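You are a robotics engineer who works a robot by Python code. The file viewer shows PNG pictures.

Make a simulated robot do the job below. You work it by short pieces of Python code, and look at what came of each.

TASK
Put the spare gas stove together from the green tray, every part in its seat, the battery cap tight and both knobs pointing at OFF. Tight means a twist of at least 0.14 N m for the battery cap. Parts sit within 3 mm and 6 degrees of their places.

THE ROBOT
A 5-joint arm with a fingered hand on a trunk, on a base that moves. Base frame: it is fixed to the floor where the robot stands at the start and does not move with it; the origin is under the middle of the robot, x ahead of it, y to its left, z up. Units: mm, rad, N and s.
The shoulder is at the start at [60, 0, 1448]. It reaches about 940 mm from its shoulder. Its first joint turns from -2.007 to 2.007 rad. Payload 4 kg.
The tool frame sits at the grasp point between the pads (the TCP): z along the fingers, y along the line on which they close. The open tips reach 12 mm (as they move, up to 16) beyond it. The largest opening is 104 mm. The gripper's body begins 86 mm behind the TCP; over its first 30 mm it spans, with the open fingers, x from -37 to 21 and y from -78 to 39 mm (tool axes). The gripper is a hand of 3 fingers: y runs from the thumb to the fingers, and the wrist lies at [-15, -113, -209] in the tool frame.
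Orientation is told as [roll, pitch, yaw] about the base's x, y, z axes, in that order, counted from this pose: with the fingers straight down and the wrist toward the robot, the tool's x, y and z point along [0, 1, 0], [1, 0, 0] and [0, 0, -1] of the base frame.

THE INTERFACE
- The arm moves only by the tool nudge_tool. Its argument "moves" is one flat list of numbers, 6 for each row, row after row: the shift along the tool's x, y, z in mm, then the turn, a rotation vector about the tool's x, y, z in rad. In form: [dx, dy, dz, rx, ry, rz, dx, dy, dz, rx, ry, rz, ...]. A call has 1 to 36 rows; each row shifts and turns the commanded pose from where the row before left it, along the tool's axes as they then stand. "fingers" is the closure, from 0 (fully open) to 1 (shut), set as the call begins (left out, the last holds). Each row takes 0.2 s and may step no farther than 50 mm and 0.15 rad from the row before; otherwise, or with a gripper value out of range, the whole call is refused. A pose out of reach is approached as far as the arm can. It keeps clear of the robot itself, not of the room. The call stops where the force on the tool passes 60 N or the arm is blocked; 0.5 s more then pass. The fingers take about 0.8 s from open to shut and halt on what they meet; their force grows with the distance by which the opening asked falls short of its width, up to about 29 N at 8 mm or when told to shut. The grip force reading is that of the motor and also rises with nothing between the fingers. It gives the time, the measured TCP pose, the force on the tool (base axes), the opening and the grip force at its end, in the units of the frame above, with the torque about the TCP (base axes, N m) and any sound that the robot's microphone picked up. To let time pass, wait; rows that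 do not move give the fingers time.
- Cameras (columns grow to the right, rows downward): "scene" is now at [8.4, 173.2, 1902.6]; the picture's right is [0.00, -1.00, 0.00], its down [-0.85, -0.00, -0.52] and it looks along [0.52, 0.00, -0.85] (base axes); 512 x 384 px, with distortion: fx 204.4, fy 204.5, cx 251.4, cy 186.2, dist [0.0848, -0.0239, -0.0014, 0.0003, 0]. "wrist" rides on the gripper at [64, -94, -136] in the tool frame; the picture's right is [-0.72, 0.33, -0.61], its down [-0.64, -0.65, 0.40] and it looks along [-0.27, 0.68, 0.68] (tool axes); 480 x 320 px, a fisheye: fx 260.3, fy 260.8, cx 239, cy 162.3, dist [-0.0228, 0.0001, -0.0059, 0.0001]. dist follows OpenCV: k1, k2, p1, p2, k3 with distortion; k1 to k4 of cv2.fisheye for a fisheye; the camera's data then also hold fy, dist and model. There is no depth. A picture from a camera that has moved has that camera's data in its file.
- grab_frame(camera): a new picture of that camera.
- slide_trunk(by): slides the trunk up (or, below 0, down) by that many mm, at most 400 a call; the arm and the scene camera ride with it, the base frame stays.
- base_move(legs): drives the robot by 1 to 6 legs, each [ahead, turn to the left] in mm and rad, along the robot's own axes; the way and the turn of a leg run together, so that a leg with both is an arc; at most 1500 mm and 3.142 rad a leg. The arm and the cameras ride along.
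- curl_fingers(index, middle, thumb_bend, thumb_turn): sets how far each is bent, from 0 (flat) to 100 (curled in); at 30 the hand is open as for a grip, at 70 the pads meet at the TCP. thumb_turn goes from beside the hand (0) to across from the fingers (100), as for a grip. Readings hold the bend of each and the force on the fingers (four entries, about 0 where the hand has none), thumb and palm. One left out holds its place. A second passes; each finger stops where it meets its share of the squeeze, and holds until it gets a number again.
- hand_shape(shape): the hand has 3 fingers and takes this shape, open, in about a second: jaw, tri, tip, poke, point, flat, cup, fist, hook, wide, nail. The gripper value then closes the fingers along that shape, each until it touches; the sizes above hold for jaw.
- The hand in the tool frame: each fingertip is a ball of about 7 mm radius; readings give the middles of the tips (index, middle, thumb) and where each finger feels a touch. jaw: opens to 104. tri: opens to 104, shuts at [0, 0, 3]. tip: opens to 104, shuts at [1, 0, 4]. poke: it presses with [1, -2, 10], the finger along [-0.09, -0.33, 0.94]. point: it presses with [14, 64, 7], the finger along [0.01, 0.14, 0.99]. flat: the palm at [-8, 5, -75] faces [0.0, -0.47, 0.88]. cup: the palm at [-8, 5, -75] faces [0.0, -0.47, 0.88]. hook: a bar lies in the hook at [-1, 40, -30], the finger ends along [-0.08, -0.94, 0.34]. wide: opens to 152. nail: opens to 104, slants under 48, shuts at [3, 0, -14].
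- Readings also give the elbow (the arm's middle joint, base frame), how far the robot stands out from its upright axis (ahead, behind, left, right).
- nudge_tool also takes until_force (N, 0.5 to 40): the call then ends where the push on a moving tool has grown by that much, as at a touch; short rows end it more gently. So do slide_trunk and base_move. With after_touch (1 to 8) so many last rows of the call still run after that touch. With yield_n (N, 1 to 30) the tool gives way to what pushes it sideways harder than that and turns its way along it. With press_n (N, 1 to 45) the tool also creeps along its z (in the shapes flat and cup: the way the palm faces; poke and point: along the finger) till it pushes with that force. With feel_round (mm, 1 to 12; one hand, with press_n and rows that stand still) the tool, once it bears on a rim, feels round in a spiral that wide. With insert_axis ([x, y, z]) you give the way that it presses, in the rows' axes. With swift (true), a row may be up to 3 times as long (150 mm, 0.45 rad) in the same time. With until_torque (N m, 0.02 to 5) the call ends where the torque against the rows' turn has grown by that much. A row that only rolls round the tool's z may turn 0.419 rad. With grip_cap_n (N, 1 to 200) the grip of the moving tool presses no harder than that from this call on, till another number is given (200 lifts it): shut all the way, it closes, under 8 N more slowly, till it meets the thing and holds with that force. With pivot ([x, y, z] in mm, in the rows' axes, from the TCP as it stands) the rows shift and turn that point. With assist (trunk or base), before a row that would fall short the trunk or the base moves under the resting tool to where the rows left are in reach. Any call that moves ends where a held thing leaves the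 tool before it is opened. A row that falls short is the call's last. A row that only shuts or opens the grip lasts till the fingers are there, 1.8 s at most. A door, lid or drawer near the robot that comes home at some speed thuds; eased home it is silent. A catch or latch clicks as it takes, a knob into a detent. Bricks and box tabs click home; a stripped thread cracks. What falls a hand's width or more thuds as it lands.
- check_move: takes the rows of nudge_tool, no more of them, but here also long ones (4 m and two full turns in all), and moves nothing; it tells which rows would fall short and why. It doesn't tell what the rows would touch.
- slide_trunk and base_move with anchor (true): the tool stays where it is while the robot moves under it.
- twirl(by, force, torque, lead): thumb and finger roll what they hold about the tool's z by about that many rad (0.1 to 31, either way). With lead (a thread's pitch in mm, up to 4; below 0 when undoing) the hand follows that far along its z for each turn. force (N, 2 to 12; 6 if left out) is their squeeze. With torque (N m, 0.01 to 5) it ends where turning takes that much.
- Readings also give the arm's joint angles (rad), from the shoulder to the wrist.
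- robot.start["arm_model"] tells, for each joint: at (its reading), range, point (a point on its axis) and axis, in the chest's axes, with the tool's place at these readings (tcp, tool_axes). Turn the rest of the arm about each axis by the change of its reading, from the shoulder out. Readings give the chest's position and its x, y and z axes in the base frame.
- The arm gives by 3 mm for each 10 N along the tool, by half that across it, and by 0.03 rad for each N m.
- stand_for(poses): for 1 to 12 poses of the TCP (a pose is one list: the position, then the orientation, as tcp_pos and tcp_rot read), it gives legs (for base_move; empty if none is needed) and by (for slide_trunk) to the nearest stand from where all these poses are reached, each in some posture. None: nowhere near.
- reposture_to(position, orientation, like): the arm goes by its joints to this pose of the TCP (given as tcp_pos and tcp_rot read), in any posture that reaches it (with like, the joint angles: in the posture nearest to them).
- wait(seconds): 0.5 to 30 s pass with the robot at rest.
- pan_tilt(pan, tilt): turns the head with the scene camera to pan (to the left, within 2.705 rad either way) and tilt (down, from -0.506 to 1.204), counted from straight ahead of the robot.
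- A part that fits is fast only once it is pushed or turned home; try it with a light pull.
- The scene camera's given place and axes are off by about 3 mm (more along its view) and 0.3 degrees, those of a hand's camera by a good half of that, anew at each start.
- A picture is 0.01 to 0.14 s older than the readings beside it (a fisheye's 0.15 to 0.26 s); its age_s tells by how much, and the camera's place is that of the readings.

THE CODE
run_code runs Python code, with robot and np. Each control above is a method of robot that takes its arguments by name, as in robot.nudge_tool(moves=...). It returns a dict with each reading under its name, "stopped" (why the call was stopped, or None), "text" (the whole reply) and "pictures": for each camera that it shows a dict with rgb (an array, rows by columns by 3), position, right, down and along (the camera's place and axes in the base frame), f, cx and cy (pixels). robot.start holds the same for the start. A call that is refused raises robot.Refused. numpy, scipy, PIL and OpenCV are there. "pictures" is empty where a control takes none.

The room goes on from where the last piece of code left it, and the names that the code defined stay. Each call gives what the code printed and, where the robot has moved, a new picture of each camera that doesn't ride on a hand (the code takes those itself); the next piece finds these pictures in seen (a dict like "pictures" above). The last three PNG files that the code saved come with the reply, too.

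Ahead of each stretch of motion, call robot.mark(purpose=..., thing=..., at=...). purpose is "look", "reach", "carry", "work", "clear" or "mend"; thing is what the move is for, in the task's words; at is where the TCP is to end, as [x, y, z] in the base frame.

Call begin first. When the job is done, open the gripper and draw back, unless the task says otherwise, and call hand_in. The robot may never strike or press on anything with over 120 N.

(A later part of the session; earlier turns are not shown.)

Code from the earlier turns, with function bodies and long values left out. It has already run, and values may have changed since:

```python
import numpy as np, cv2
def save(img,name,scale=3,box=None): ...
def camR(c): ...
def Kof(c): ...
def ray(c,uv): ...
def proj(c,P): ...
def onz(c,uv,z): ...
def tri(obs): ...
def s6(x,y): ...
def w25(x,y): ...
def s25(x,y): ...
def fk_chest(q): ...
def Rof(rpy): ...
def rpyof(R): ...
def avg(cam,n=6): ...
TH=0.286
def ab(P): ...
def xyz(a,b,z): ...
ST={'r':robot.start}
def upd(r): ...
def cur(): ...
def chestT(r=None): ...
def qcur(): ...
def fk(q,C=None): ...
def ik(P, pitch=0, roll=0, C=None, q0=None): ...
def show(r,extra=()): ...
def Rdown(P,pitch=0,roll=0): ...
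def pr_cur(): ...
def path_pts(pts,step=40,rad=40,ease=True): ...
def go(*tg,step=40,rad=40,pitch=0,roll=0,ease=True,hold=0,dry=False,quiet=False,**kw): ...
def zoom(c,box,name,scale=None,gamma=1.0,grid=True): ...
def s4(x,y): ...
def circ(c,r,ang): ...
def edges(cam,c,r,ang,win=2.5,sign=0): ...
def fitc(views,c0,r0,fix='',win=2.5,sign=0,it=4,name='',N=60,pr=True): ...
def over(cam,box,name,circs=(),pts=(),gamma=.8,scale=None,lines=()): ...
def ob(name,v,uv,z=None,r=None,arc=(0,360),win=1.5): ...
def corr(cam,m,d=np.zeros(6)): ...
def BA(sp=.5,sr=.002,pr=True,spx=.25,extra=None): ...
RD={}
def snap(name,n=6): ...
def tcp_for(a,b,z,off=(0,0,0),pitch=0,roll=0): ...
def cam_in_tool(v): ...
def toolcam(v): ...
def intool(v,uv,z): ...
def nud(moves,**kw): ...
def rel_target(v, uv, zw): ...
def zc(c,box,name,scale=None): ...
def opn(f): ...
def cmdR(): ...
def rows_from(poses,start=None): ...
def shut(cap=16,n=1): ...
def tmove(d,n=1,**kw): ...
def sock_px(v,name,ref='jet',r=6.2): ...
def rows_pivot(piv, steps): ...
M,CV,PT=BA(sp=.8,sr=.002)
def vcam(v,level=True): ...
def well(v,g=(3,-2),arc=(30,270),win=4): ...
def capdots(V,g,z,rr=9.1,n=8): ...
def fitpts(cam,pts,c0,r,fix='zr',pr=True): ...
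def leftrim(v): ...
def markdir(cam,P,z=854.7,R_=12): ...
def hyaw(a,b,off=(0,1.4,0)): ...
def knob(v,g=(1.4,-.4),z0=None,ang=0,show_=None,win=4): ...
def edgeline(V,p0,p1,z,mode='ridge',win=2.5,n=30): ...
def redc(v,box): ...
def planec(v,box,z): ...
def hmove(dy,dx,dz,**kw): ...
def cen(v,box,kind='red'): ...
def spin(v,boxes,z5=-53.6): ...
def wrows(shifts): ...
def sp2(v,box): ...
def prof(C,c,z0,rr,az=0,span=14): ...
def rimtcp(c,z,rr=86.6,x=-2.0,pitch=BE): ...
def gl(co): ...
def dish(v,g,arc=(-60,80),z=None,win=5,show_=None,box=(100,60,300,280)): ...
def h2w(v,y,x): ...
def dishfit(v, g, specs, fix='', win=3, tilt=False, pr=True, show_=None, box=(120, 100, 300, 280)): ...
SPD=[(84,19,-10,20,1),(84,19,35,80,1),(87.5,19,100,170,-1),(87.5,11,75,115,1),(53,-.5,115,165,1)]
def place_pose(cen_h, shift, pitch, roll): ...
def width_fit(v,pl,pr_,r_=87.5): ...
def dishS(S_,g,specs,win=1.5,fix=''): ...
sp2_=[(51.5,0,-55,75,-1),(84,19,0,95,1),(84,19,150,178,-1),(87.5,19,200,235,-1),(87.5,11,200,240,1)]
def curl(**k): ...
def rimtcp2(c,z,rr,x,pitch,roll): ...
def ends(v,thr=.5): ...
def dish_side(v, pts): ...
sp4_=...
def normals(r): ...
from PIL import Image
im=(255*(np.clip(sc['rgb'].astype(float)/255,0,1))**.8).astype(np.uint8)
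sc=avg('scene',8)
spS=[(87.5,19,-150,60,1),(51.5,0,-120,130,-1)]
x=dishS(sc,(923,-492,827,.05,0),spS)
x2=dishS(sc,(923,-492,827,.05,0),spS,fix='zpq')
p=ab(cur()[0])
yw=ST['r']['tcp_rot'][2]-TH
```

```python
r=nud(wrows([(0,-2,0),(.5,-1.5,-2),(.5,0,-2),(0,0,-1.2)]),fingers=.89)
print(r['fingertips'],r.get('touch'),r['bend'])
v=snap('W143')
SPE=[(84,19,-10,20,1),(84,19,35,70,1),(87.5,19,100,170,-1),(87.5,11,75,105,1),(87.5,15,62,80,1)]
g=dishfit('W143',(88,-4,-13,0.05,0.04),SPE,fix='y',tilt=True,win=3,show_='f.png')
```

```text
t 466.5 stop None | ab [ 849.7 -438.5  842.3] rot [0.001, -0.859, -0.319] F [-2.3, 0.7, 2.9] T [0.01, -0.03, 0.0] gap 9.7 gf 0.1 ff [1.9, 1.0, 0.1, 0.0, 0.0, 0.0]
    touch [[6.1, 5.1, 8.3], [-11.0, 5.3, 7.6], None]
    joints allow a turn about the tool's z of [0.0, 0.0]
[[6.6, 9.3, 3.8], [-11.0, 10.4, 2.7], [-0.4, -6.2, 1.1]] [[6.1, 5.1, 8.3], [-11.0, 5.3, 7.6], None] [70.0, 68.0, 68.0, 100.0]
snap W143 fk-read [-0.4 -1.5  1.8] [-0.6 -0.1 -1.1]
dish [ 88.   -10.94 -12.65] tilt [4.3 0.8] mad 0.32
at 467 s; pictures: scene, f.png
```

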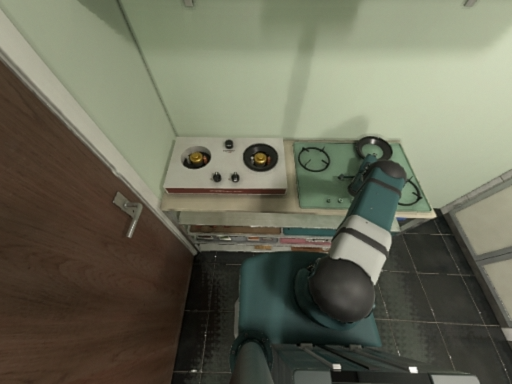

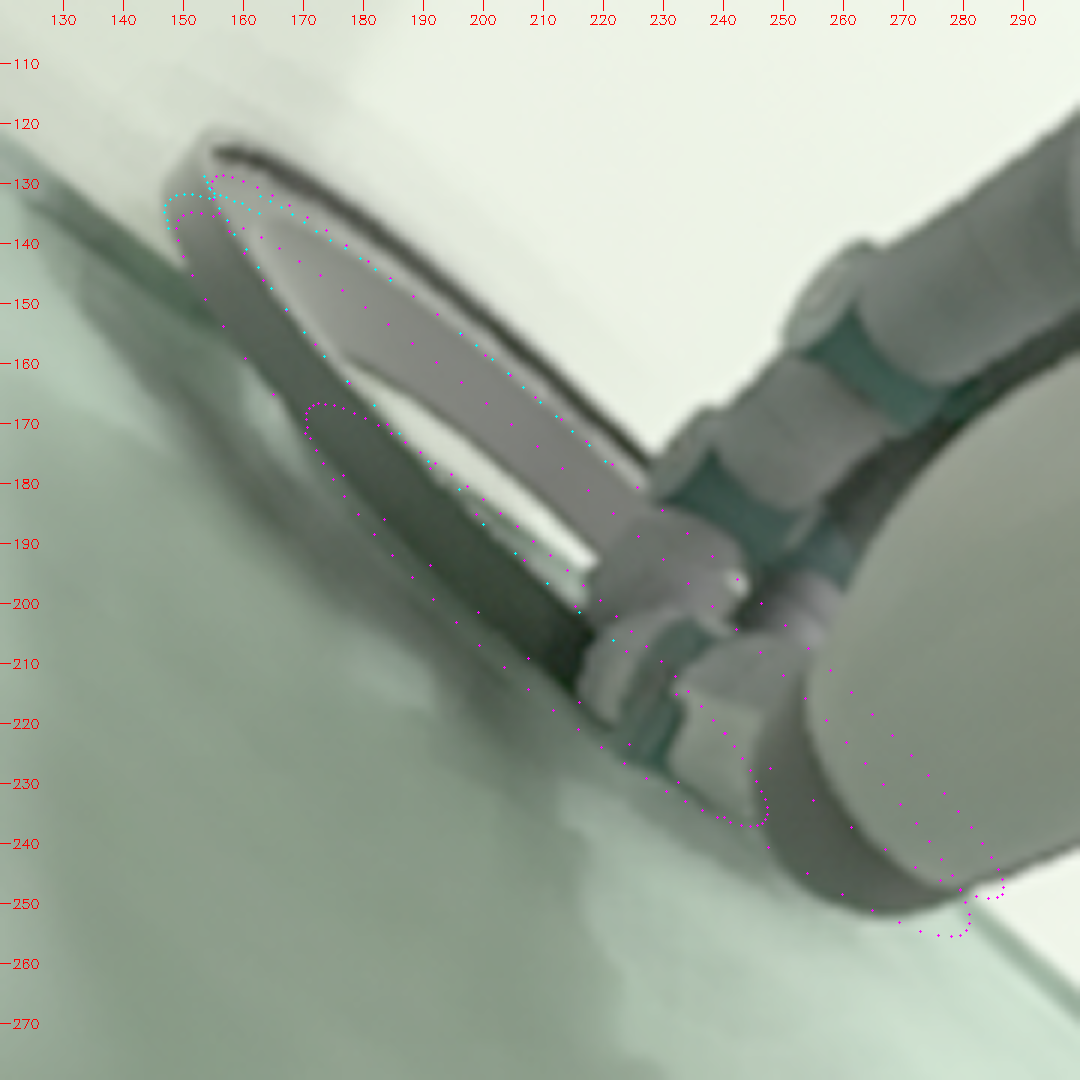

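```python
r=upd(robot.wait(seconds=.5));show(r);print(r['fingertips'],r.get('touch'),r['bend'])
v=snap('W144')
g=dishfit('W144',(95,-6,-10,0.14,0.03),SPE,fix='y',tilt=True,win=4,show_='f.png')
sc=avg('scene',8)
x=dishS(sc,(923,-492,829,.1,0),spS)
p=ab(cur()[0]);yw=ST['r']['tcp_rot'][2]-TH
d=x[:2]-p[:2];print('hand y,x',(np.cos(yw)*d[0]+np.sin(yw)*d[1]).round(1),(-np.sin(yw)*d[0]+np.cos(yw)*d[1]).round(1))
```

```text
t 467.1 stop None | ab [ 849.7 -438.6  842.6] rot [0.001, -0.857, -0.319] F [-1.2, -0.2, 3.1] T [0.04, -0.01, -0.02] gap 11.6 gf 0.0 ff [0.4, 0.1, 0.0, 0.0, 2.5, 0.1]
    mean force [-0.96, 0.13, 2.5]
    touch [None, None, [3.3, -14.3, 10.8]]
[[5.7, 13.3, 3.9], [-11.8, 13.3, 3.9], [0.5, -12.2, 3.6]] [None, None, [3.3, -14.3, 10.8]] [65.0, 65.0, 66.0, 100.0]
snap W144 fk-read [-0.4 -1.4  1.4] [-0.9 -1.  -1.2]
dish [ 95.    -4.16 -12.97] tilt [3.2 1.6] mad 0.1
[ 924.6 -493.2  825.8] [ 2.6 -0.3] 0.15
hand y,x 92.6 -2.3
at 467 s; pictures: scene, f.png
```

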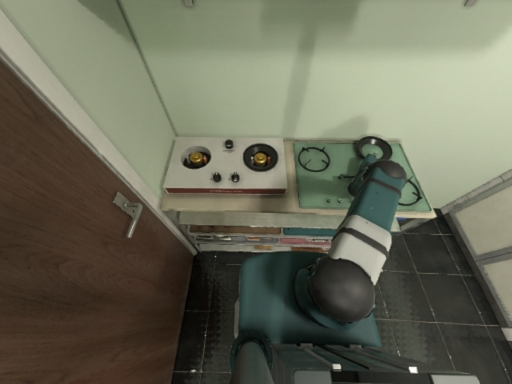

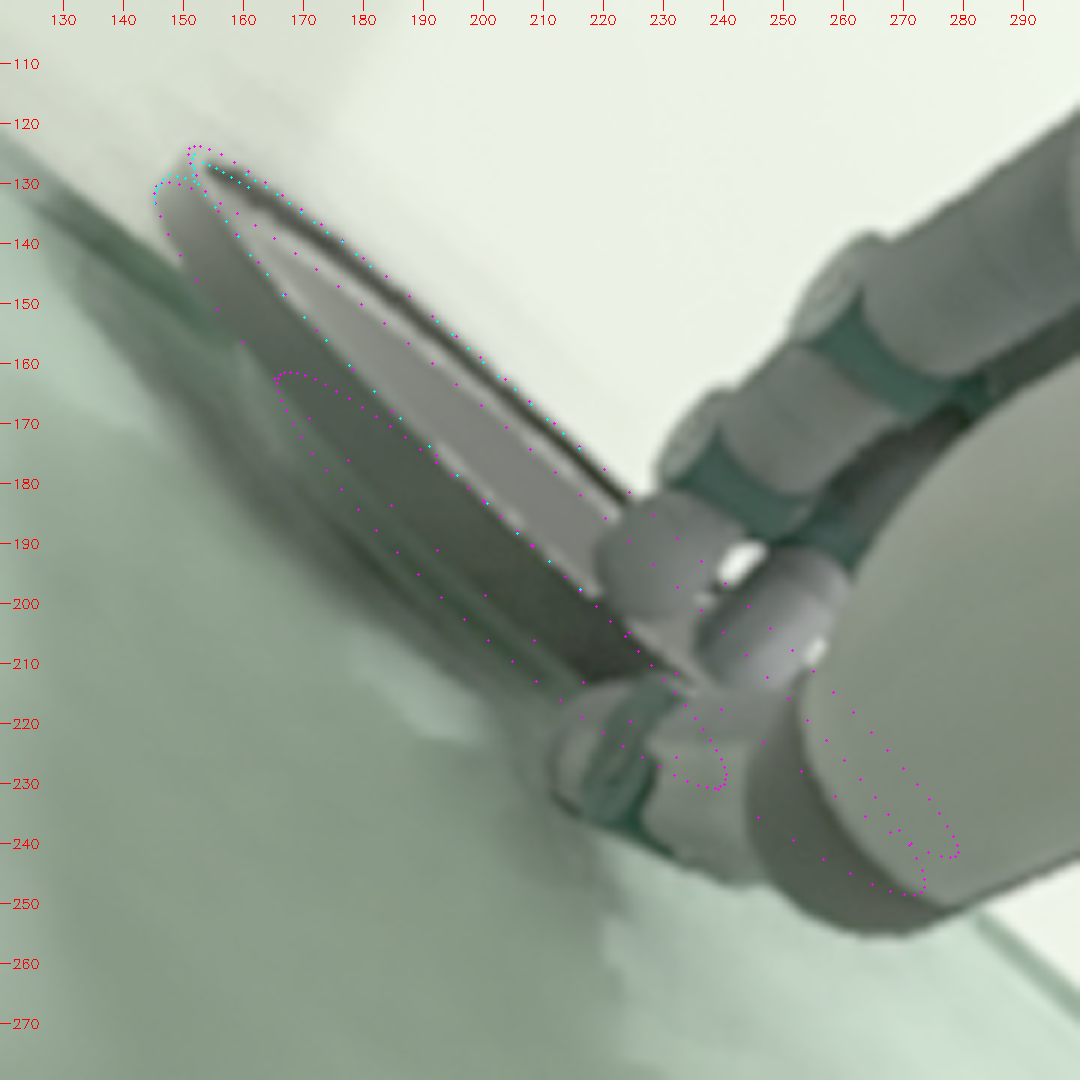

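```python
r=nud(wrows([(2,0,1.2),(3,0,.3),(2,0,-.5),(.5,0,-.8),(0,0,0)]))
print(r['fingertips'],r.get('touch'),r['bend'])
v=snap('W145')
g=dishfit('W145',(87,-4,-13,0.055,0.03),SPE,fix='y',tilt=True,win=3,show_='f.png')
sc=avg('scene',8)
x=dishS(sc,(924,-493,826,.05,0),spS)
p=ab(cur()[0]);yw=ST['r']['tcp_rot'][2]-TH
d=x[:2]-p[:2];print('hand y,x',(np.cos(yw)*d[0]+np.sin(yw)*d[1]).round(1),(-np.sin(yw)*d[0]+np.cos(yw)*d[1]).round(1))
```

```text
t 468.6 stop None | ab [ 854.7 -441.5  845.1] rot [0.001, -0.857, -0.319] F [-2.4, -0.2, 6.1] T [0.04, 0.03, 0.02] gap 10.4 gf 0.1 ff [0.0, 0.0, 0.0, 0.0, 5.6, 0.0]
    touch [None, None, [4.8, -16.0, 12.5]]
    joints allow a turn about the tool's z of [0.0, 0.0]
[[5.7, 13.3, 3.9], [-11.8, 13.3, 3.9], [0.1, -12.8, 3.1]] [None, None, [4.8, -16.0, 12.5]] [65.0, 65.0, 66.0, 100.0]
snap W145 fk-read [-0.4 -1.2 -1. ] [-0.8 -0.5 -0.1]
dish [ 87.    -4.64 -14.  ] tilt [2.6 2.4] mad 0.2
[ 916.6 -485.4  832. ] [ 3.6 -2.6] 0.15
hand y,x 75.9 -1.0
at 469 s; pictures: scene, f.png
```

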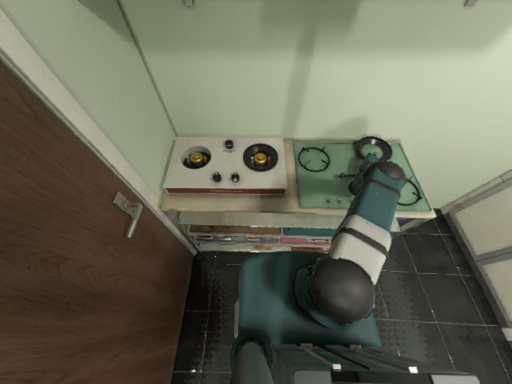

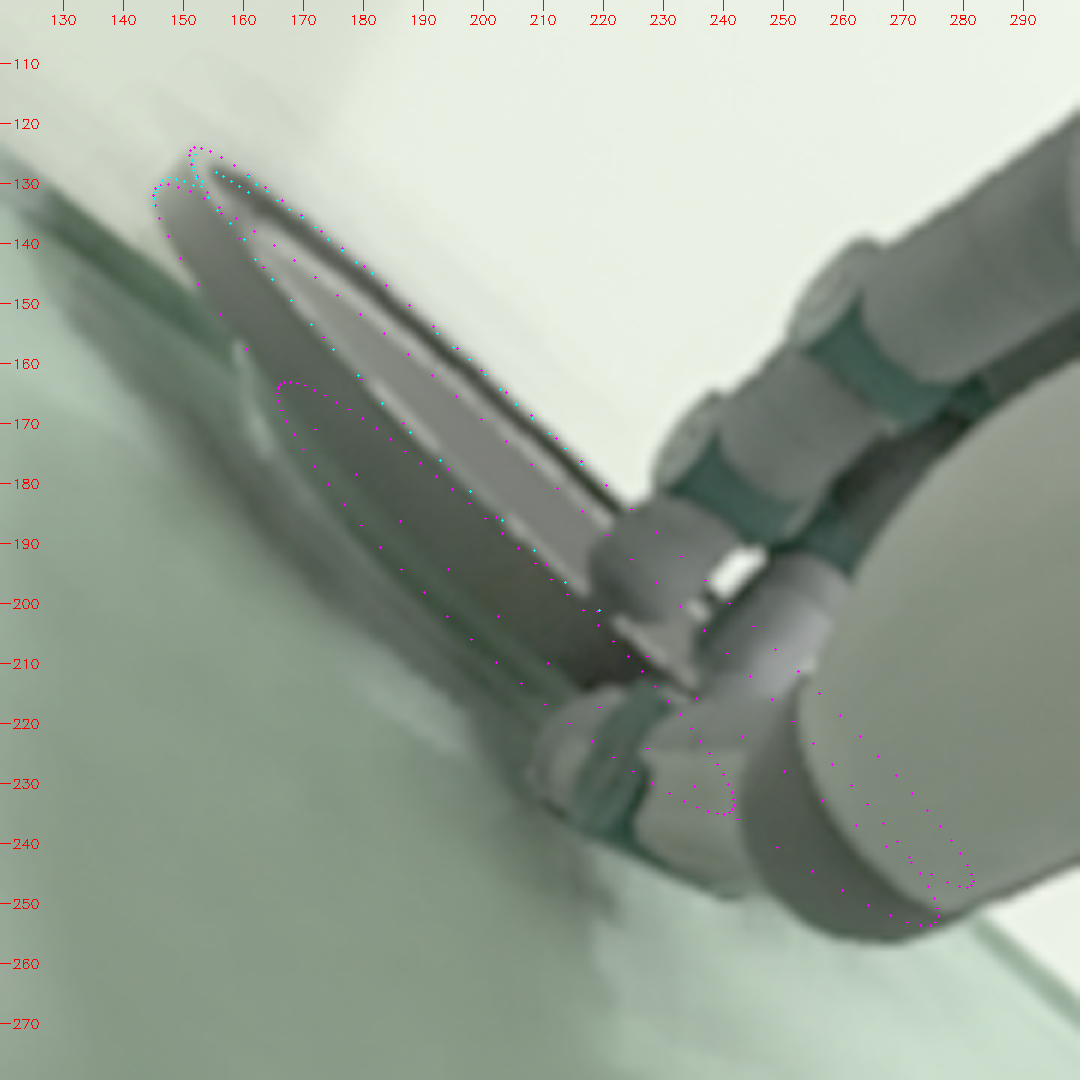

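```python
r=shut(13,4);normals(r)
v=snap('W146')
g=dishfit('W146',(86,-4,-14,0.05,0.03),SPE,fix='y',tilt=True,win=4,show_='f.png')
```

```text
t 470.7 stop None | ab [ 853.9 -443.6  841.4] rot [-0.002, -0.854, -0.318] F [-0.6, 1.0, 1.1] T [0.02, 0.04, 0.0] gap 1.6 gf 13.3 ff [8.3, 4.2, 0.0, 0.1, 12.7, 0.0]
    mean force [-0.82, 0.27, 1.93]
    touch [[6.1, 4.0, 3.2], [-10.7, 4.1, 4.1], [0.2, -3.0, 5.1]]
    joints allow a turn about the tool's z of [0.0, 0.0]
   tips [[4.4, 8.1, 4.1], [-11.1, 8.8, 3.5], [-0.3, -8.3, 2.1]]
    index offset [ 1.7 -4.1 -0.9] normal 37 dist 4.2
    middle offset [ 0.4 -4.7  0.6] normal 56 dist 4.7
    thumb offset [0.5 5.3 3. ] normal 20 dist 6.1
snap W146 fk-read [1.1 0.2 1.4] [ 0.4 -3.3  0.1]
dish [ 86.    -4.26 -11.73] tilt [3.8 1. ] mad 0.11
at 471 s; pictures: scene, f.png
```

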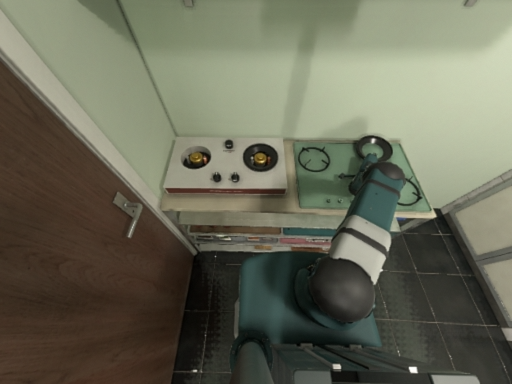

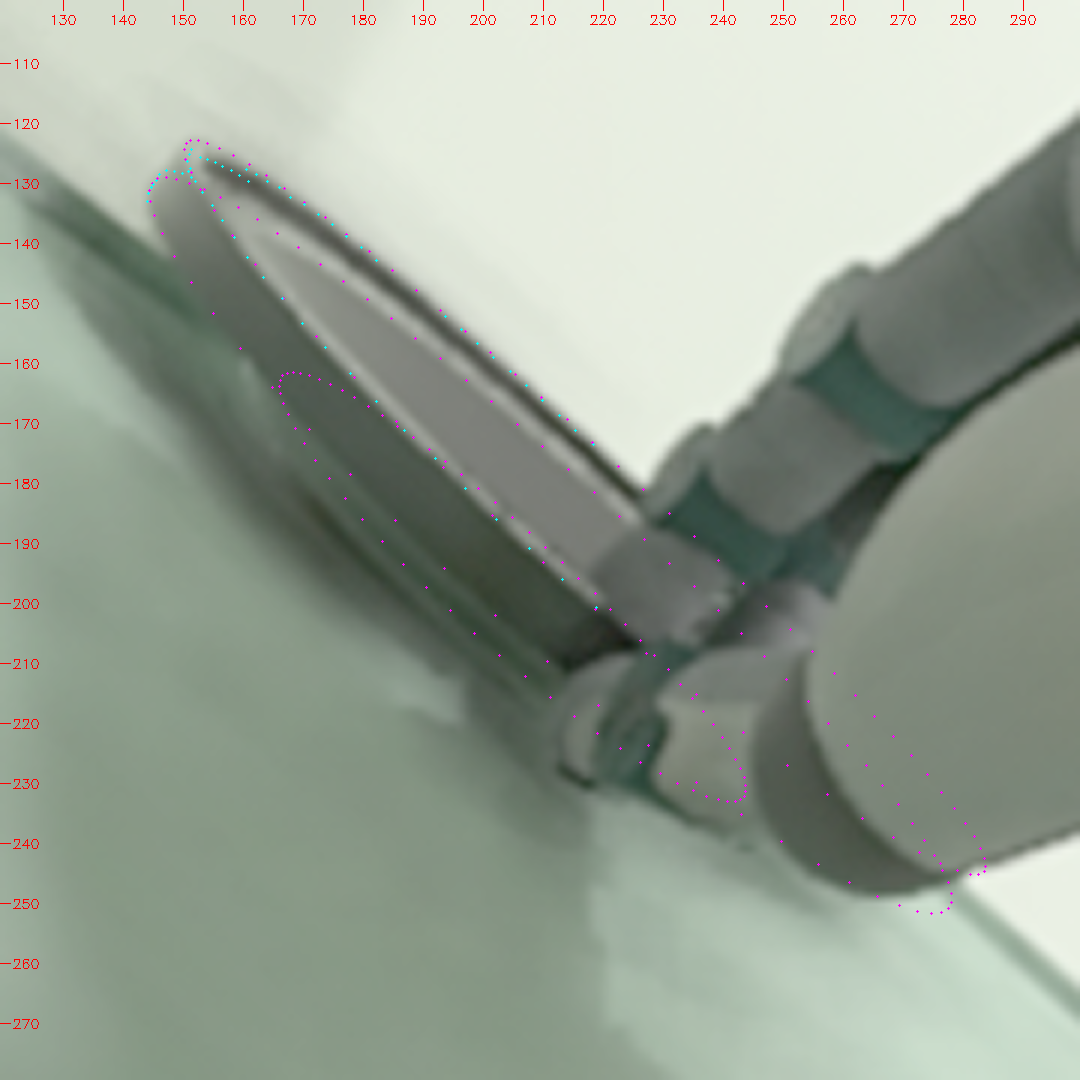

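```python
pt=np.radians(42)
W=[rimtcp((880,-457),849,rr=86,x=-3.5,pitch=np.radians(48)),rimtcp((800,-388),859,rr=85,x=-3.5,pitch=np.radians(46)),rimtcp((730,-363),872,rr=83,x=-3.5,pitch=pt),rimtcp((671.5,-344.6),872,rr=84,x=-3.5,pitch=pt)]
print([ab(w).round(0) for w in W])
print(go(*W,step=15,pitch=pt,dry=True)['text'][:300])
robot.mark(purpose='mend',thing='second drip dish: drag it onto the pin holders to get under its flange',at=[float(x) for x in W[-1]])
r=go(*W,step=15,pitch=pt);normals(r)
v=snap('W147')
im=(255*(np.clip(v['rgb'].astype(float)/255,0,1))**.6).astype(np.uint8)
Image.fromarray(im).resize((1440,960),Image.BICUBIC).save('w.png')
```

```text
[array([ 811., -406.,  849.]), array([ 731., -339.,  859.]), array([ 664., -313.,  872.]), array([ 606., -292.,  872.])]
every row is in reach
fingertips at the last pose, as now bent (base frame): [[674.0, -107.0, 875.0], [669.0, -122.0, 876.0], [661.0, -107.0, 865.0]]
t 474.2 stop stopped in row 16: the held thing left the tool; the commanded pose is now the measured one | ab [ 702.4 -329.7  865.8] rot [0.0, -0.779, -0.306] F [0.2, 0.4, 0.0] T [0.01, 0.0, 0.0] gap 1.9 gf 13.1 ff [0.1, 0.1, 0.0, 0.1, 0.1, 0.0]
    joints allow a turn about the tool's z of [0.0, 0.0]
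    stopped in row 16 the held thing left the tool; the commanded pose is now the measured one
   err [103.   -9.4  -6.2]
Traceback (most recent call last):
  File "code216", line 7, in <module>
    r=go(*W,step=15,pitch=pt);normals(r)
                              ~~~~~~~^^^
  File "code197", line 4, in normals
    for nm,t,c in zip(('index','middle','thumb'),r['touch'],r['fingertips']):
                                                 ~^^^^^^^^^
KeyError: 'touch'
at 474 s; pictures: scene
```

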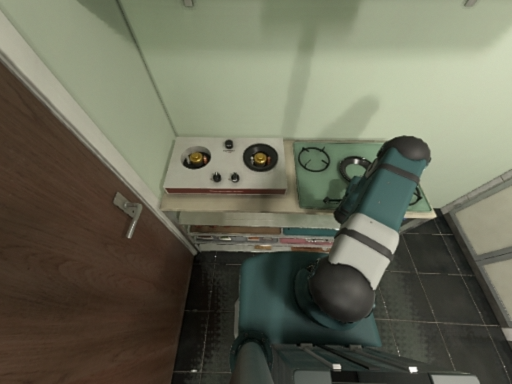

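```python
v=snap('W147')
im=(255*(np.clip(v['rgb'].astype(float)/255,0,1))**.6).astype(np.uint8)
Image.fromarray(im).resize((1440,960),Image.BICUBIC).save('w.png')
sc=avg('scene',8)
zoom(sc,(290,130,440,230),'s.png',gamma=.7)
print(r['fingertips'],sp2_,sp4_)
```

```text
snap W147 fk-read [-0.1  1.6 -0.4] [0.4 1.4 0.5]
[[4.9, 4.8, 3.4], [-10.5, 3.7, 2.0], [-1.1, -3.1, 0.8]] [(51.5, 0, -55, 75, -1), (84, 19, 0, 95, 1), (84, 19, 150, 178, -1), (87.5, 19, 200, 235, -1), (87.5, 11, 200, 240, 1)] [(51.5, 0, -15, 75, -1), (84, 19, 10, 95, 1), (84, 19, 150, 178, -1), (87.5, 19, 200, 235, -1), (87.5, 11, 200, 240, 1), (87.5, 19, 240, 270, 1)]
at 474 s; pictures: w.png, s.png
```

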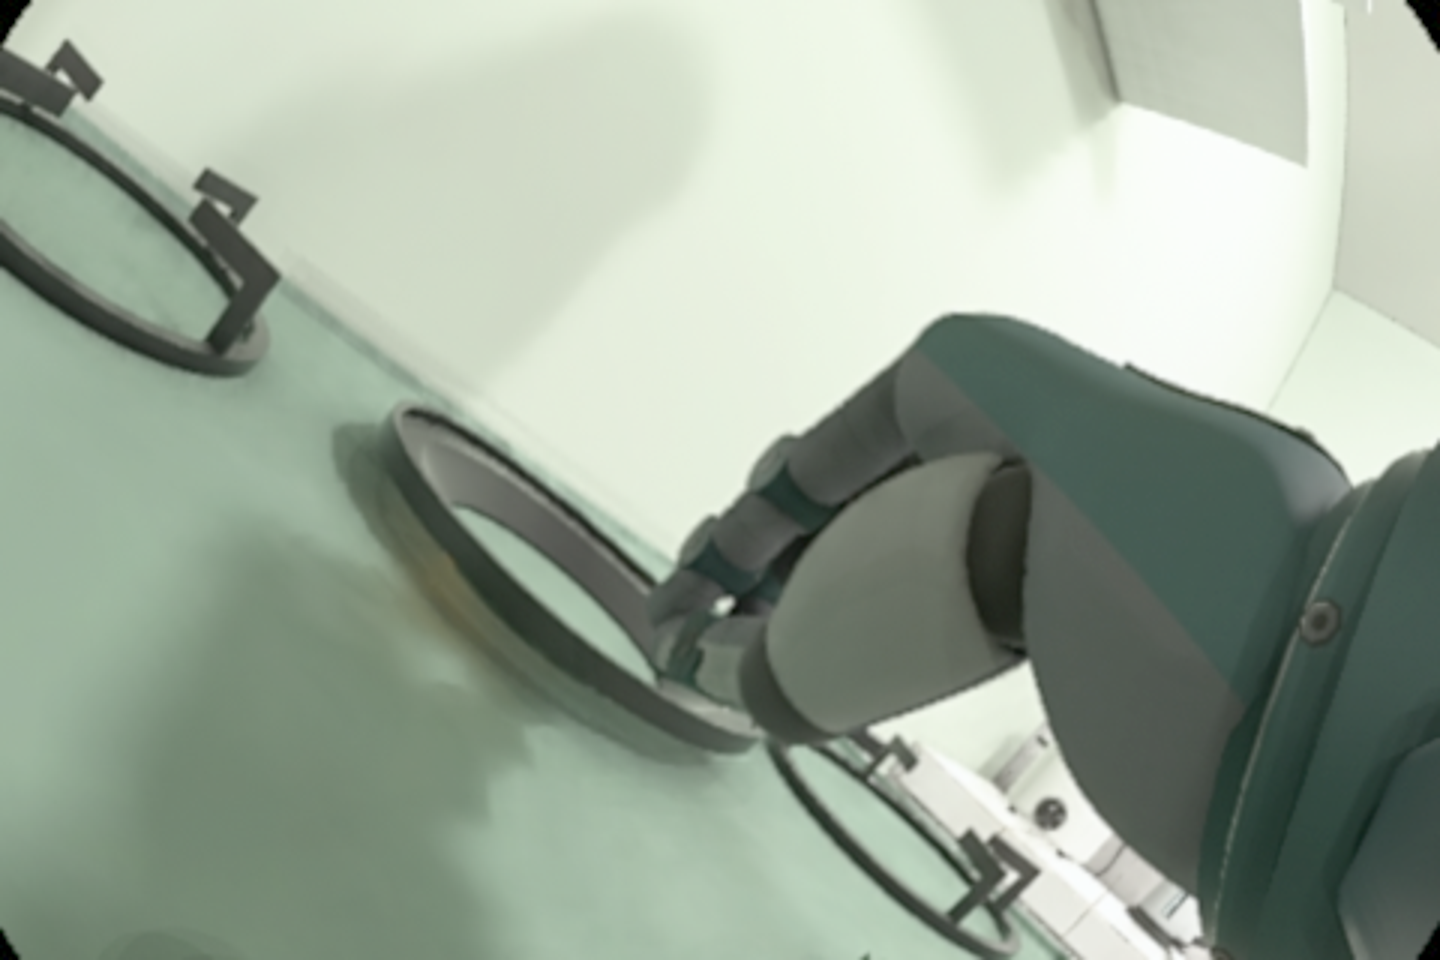

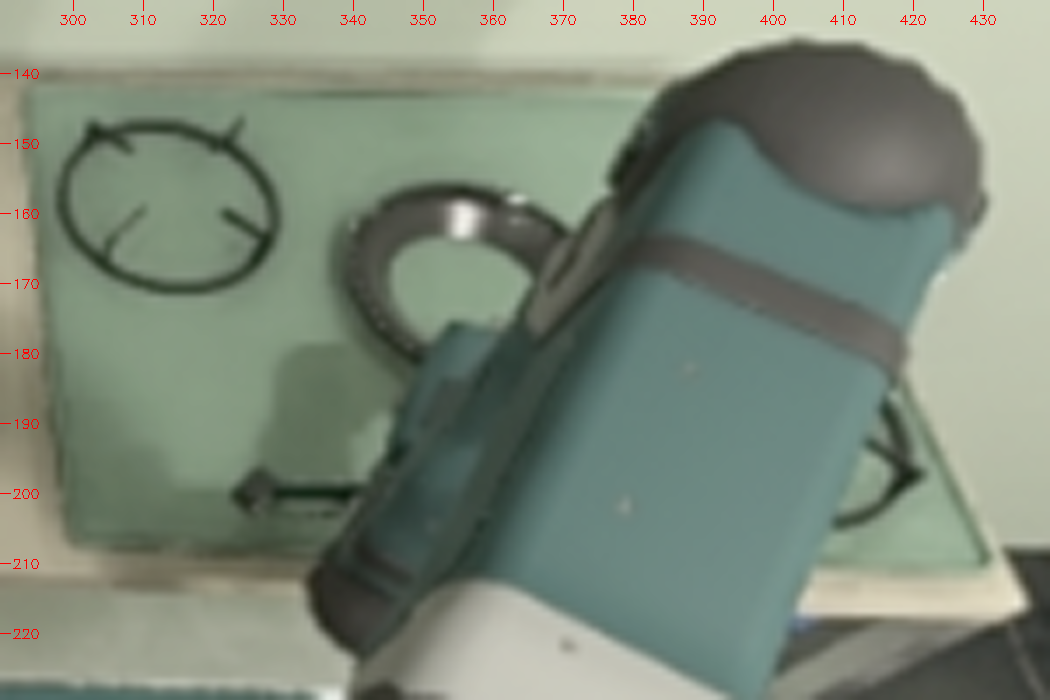

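```python
g=dishfit('W147',(112,-4,-39,0,0),[(51.5,0,-15,60,-1),(84,19,0,75,1),(87.5,19,100,200,-1),(87.5,11,85,200,1)],tilt=False,win=4,show_='f.png',box=(110,110,280,280))
print(h2w('W147',g[0],g[1]))
x=dishS(sc,(800,-390,823,0,0),[(87.5,19,-35,60,1),(51.5,0,-60,130,-1)],fix='zpq')
for k in sorted([k for k in RD if k[0]=='W' and k[1:].isdigit() and int(k[1:])>=112],key=lambda s:int(s[1:])):
    r_=RD[k]
    if r_['grasp_force']>8 and r_.get('touch'):
        print(k,r_['time'],'gap',r_['finger_gap'],'pitch',round(-np.degrees(r_['tcp_rot'][1]),1),'z',r_['tcp_pos'][2],r_['finger forces'],r_['fingertips'],r_['touch'])
```

```text
dish [110.22   4.35 -41.38] tilt [0. 0.] mad 0.5
[ 796.322 -387.551]
[ 791.  -378.8  823. ] [0. 0.] 0.12
W113 406.1 gap 2.5 pitch 44.9 z 859.7 [18.1, 12.0, 0.1, 0.1, 28.7, 0.0] [[6.9, 6.1, 3.2], [-5.7, 8.6, 3.9], [-1.0, -6.6, 1.5]] [[6.8, 3.5, 2.3], [-6.8, 5.4, 2.4], [0.4, -3.3, 3.8]]
W117 414.4 gap 2.1 pitch 44.9 z 842.9 [8.6, 4.3, 0.0, 0.0, 12.6, 0.0] [[5.3, 7.1, 3.9], [-11.0, 8.3, 3.6], [0.0, -6.5, 2.0]] [[6.0, 3.8, 2.3], [-12.9, 4.3, 5.3], [0.2, -3.0, 4.9]]
W118 416.2 gap 1.9 pitch 44.8 z 853.0 [15.9, 7.6, 0.0, 0.0, 22.6, 0.0] [[3.7, 5.4, 3.1], [-10.5, 8.5, 2.9], [-1.9, -7.2, 2.4]] [[1.5, 2.3, 0.8], [-8.8, 3.6, 3.9], [-2.3, -2.6, 3.7]]
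W124 425.0 gap 0.0 pitch 44.9 z 843.8 [10.9, 0.1, 0.1, 0.1, 12.8, 0.0] [[7.9, -3.1, -1.8], [-11.2, -4.2, -3.9], [0.2, -8.0, 3.1]] [[5.1, -3.9, 5.0], None, [-0.4, -4.8, 3.2]]
W128 433.6 gap 2.4 pitch 48.0 z 843.6 [6.9, 5.8, 0.0, 0.1, 11.3, 0.0] [[5.7, 7.5, 4.0], [-12.0, 9.2, 3.6], [0.2, -6.1, 1.8]] [[6.2, 3.4, 2.2], [-14.2, 5.0, 8.2], [-0.6, -2.8, 4.9]]
W129 436.2 gap 1.9 pitch 47.7 z 851.1 [7.1, 4.3, 0.1, 0.0, 12.3, 0.1] [[5.7, 7.5, 4.0], [-11.5, 8.1, 3.8], [0.2, -6.1, 1.8]] [[6.3, 3.0, 2.5], [-10.8, 3.1, 1.3], [-0.3, -2.2, 6.1]]
W130 438.4 gap 2.7 pitch 47.8 z 866.1 [9.5, 5.0, 0.0, 0.0, 15.7, 0.0] [[5.8, 8.2, 4.2], [-11.5, 8.1, 3.8], [1.2, -6.6, 1.3]] [[5.6, 3.5, 3.0], [-11.1, 3.3, 2.8], [0.3, -2.5, 5.3]]
W146 470.7 gap 1.6 pitch 48.9 z 841.4 [8.3, 4.2, 0.0, 0.1, 12.7, 0.0] [[4.4, 8.1, 4.1], [-11.1, 8.8, 3.5], [-0.3, -8.3, 2.1]] [[6.1, 4.0, 3.2], [-10.7, 4.1, 4.1], [0.2, -3.0, 5.1]]
at 474 s; pictures: f.png
```

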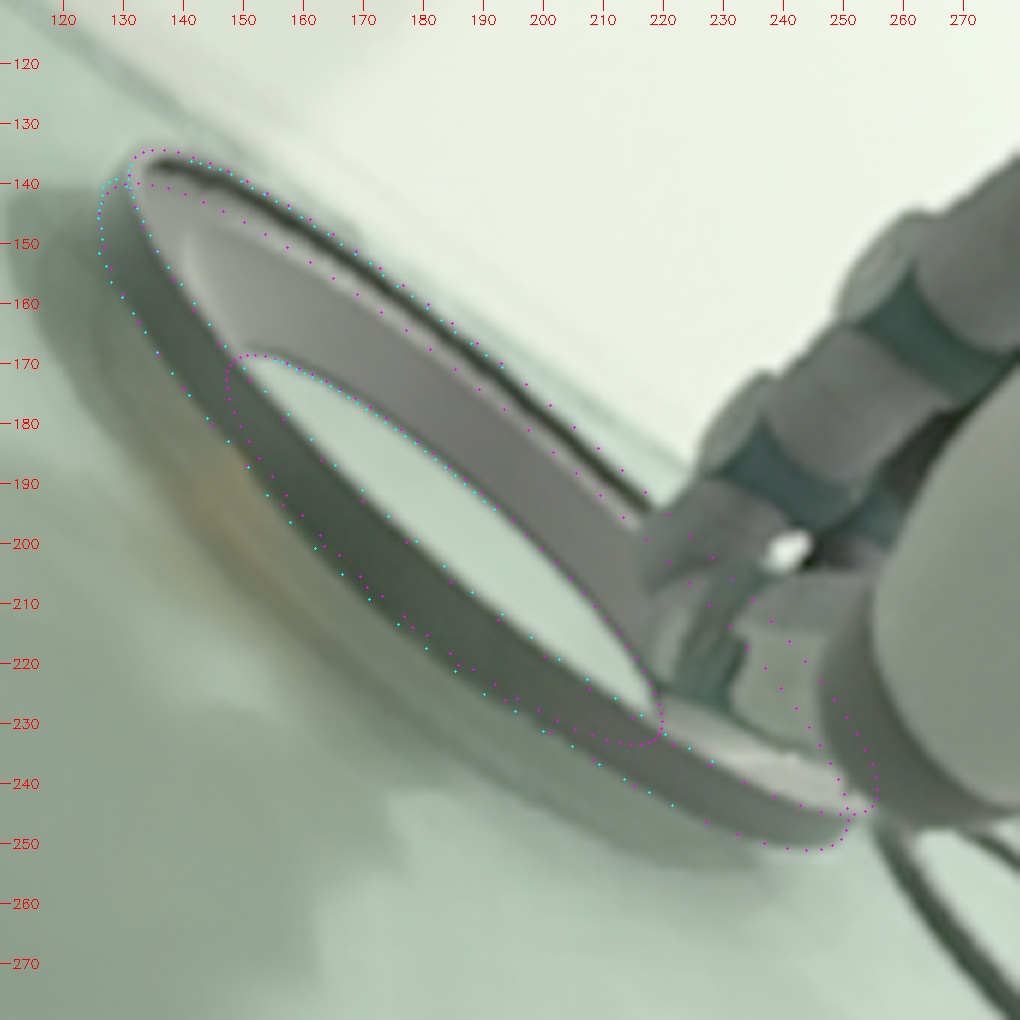

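```python
for k in sorted([k for k in RD if k[0]=='W' and k[1:].isdigit() and 98<=int(k[1:])<=113],key=lambda s:int(s[1:])):
    r_=RD[k]
    if r_['grasp_force']>8 and r_.get('touch'):
        print(k,r_['time'],'gap',r_['finger_gap'],'pitch',round(-np.degrees(r_['tcp_rot'][1]),1),'z',r_['tcp_pos'][2],r_['finger forces'],r_['fingertips'],r_['touch'])
g=dishfit('W147',(107,3,-40,0,0),[(51.5,0,-15,60,-1),(84,19,0,75,1),(87.5,19,100,200,-1),(87.5,11,85,200,1)],tilt=True,win=3)
print(h2w('W147',g[0],g[1]))
```

```text
W100 374.5 gap 0.0 pitch 25.0 z 847.8 [6.1, 2.5, 0.0, 0.0, 7.2, 0.0] [[7.5, 5.2, 4.1], [-10.8, 5.0, 3.5], [-0.4, -8.5, 3.1]] [[6.9, 0.8, 3.9], [-9.5, 3.6, 8.7], [0.2, -4.0, 4.2]]
W104 381.7 gap 1.3 pitch 45.0 z 844.5 [19.7, 11.0, 0.1, 0.1, 26.6, 0.0] [[6.2, 5.6, 4.1], [-11.5, 8.8, 4.1], [0.1, -5.7, 1.8]] [[7.1, 3.3, 2.8], [-11.5, 5.2, 4.6], [1.3, -1.6, 3.5]]
W105 383.7 gap 0.9 pitch 44.8 z 856.8 [19.8, 9.5, 0.1, 0.1, 28.5, 0.1] [[6.2, 5.6, 4.1], [-12.0, 9.2, 3.5], [0.1, -5.7, 1.8]] [[7.3, 3.6, 2.2], [-11.9, 4.4, 2.9], [0.3, -2.6, 3.8]]
W106 385.2 gap 1.3 pitch 44.8 z 889.4 [19.3, 9.6, 0.0, 0.0, 28.1, 0.0] [[6.2, 5.6, 4.1], [-10.5, 9.0, 3.1], [0.1, -5.7, 1.8]] [[5.8, 2.3, 1.8], [-11.2, 4.6, 3.1], [0.2, -2.3, 3.5]]
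W107 389.6 gap 1.0 pitch 44.8 z 939.4 [19.4, 9.7, 0.0, 0.0, 29.2, 0.1] [[6.0, 5.0, 4.2], [-12.3, 6.3, 3.3], [0.2, -6.3, 2.8]] [[6.4, 3.5, 2.8], [-11.9, 2.8, 2.8], [-0.4, -2.0, 3.7]]
W108 391.4 gap 1.0 pitch 45.2 z 918.0 [18.8, 10.6, 0.0, 0.1, 29.1, 0.0] [[5.4, 5.1, 2.3], [-12.3, 6.3, 3.3], [0.4, -7.0, 2.2]] [[6.8, 3.3, 1.8], [-12.0, 3.6, 2.6], [0.4, -2.8, 5.0]]
W109 393.5 gap 1.1 pitch 43.5 z 910.0 [20.4, 11.2, 0.0, 0.0, 32.0, 0.0] [[5.4, 5.1, 2.3], [-12.4, 7.3, 2.8], [0.4, -7.0, 2.2]] [[6.8, 3.4, 3.1], [-13.0, 3.5, 1.9], [0.1, -3.0, 3.8]]
W113 406.1 gap 2.5 pitch 44.9 z 859.7 [18.1, 12.0, 0.1, 0.1, 28.7, 0.0] [[6.9, 6.1, 3.2], [-5.7, 8.6, 3.9], [-1.0, -6.6, 1.5]] [[6.8, 3.5, 2.3], [-6.8, 5.4, 2.4], [0.4, -3.3, 3.8]]
dish [ 99.66   4.86 -38.91] tilt [-0.8 -0. ] mad 0.19
[ 787.838 -381.237]
at 474 s; pictures: none, as the robot has not moved
```

```python
DC=np.array([790.,-381.]);DT=np.array([671.5,-344.6]);u=(DC-DT)/np.linalg.norm(DC-DT)
pp=DC+77*u
P=xyz(pp[0],pp[1],868)
robot.mark(purpose='mend',thing='second drip dish: tip it by its far rim',at=[float(x) for x in xyz(pp[0],pp[1],842)])
r=go(xyz(770,-362,893),xyz(pp[0]-12,pp[1]+4,888),P,step=22,rad=30,pitch=0)
v=snap('W148')
im=(255*(np.clip(v['rgb'].astype(float)/255,0,1))**.6).astype(np.uint8)
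Image.fromarray(im).resize((1440,960),Image.BICUBIC).save('w.png')
```

```text
t 477.6 stop None | ab [ 864.  -402.   869.4] rot [0.0, -0.002, -0.269] F [-0.8, -0.4, 0.5] T [0.02, 0.01, 0.02] gap 1.0 gf 13.2 ff [0.1, 0.0, 0.0, 0.0, 0.0, 0.0]
    joints allow a turn about the tool's z of [0.0, 0.0]
   err [-0.1  1.7  1.4]
snap W148 fk-read [ 1.4  1.1 -0.6] [ 1.6 -1.3  1.2]
at 478 s; pictures: scene, w.png
```

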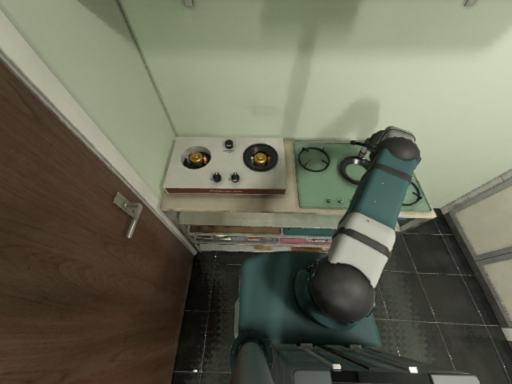

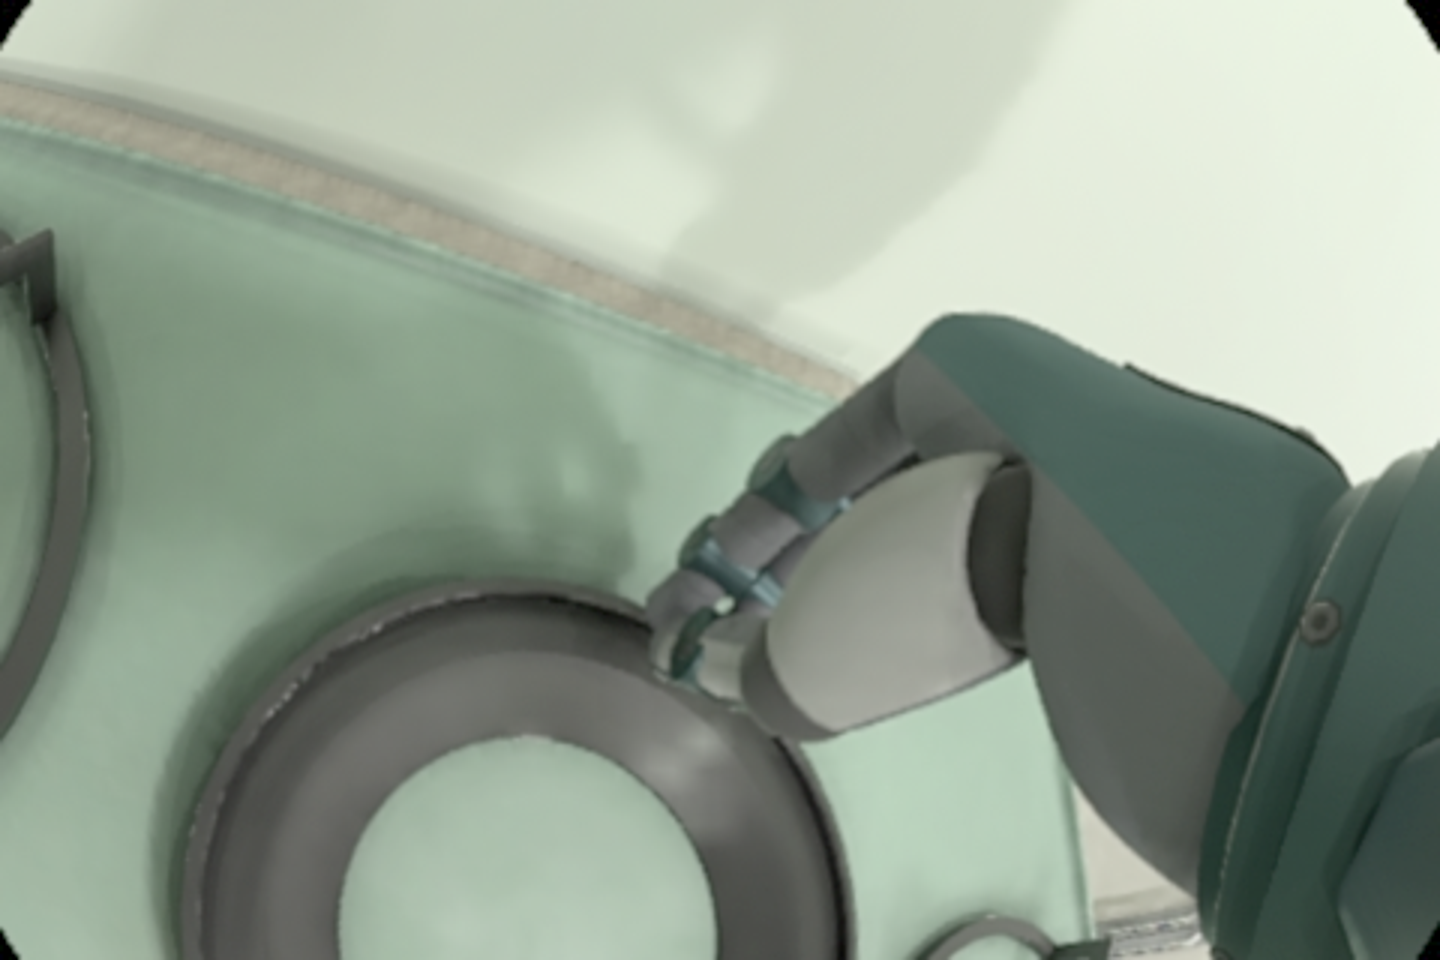

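```python
g=dishfit('W148',(-75,-17,-45,0,0),[(51.5,0,-85,105,-1),(87.5,19,25,105,1),(87.5,19,-80,-40,1)],win=4,show_='f.png',box=(50,170,300,320))
print(h2w('W148',g[0],g[1]),np.hypot(g[0],g[1]))
```

```text
dish [-69.26 -18.93 -41.79] tilt [0. 0.] mad 0.22
[ 795.152 -381.566] 71.80151015321492
at 478 s; pictures: f.png
```

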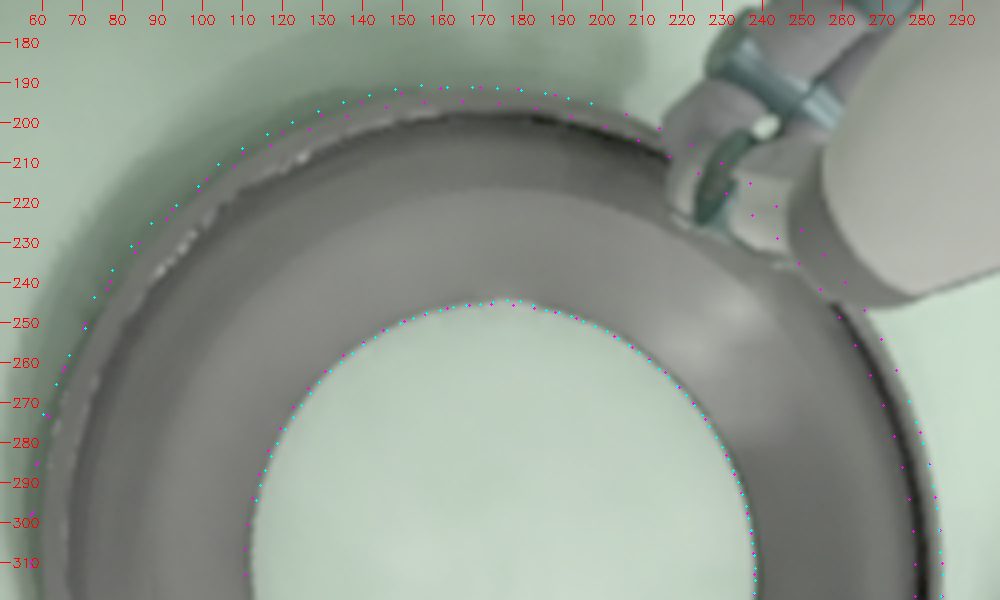

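```python
DC=h2w('W148',g[0]-2.2,g[1]+1.1);print(DC)
r=nud(wrows([(2,1,-5),(1.3,0,-5),(0,0,-4),(0,0,-3),(0,0,-3),(0,0,-3),(0,0,-2),(0,0,-2),(0,0,-2),(0,0,-2)]),until_force=5)
print(r['fingertips'],r.get('touch'))
v=snap('W149')
im=(255*(np.clip(v['rgb'].astype(float)/255,0,1))**.6).astype(np.uint8)
Image.fromarray(im).resize((1440,960),Image.BICUBIC).save('w.png')
```

```text
[ 793.861 -379.471]
t 480.1 stop stopped in row 10: the force on the tool changed by as much as was asked; the commanded pose now lies on the row's line, as far along as the tool got | ab [ 867.1 -402.8  845.1] rot [0.002, -0.004, -0.269] F [-0.6, 0.0, 4.5] T [-0.02, 0.06, 0.01] gap 1.2 gf 12.9 ff [0.0, 0.0, 0.1, 0.0, 0.0, 0.1]
    joints allow a turn about the tool's z of [0.0, 0.0]
    stopped in row 10 the force on the tool changed by as much as was asked; the commanded pose now lies on the row's line, as far along as the tool got
[[4.9, 4.8, 3.4], [-10.5, 3.7, 2.0], [-0.5, -1.3, 1.0]] None
snap W149 fk-read [-0.4  0.1 -0.2] [2.  3.1 0.5]
at 480 s; pictures: scene, w.png
```

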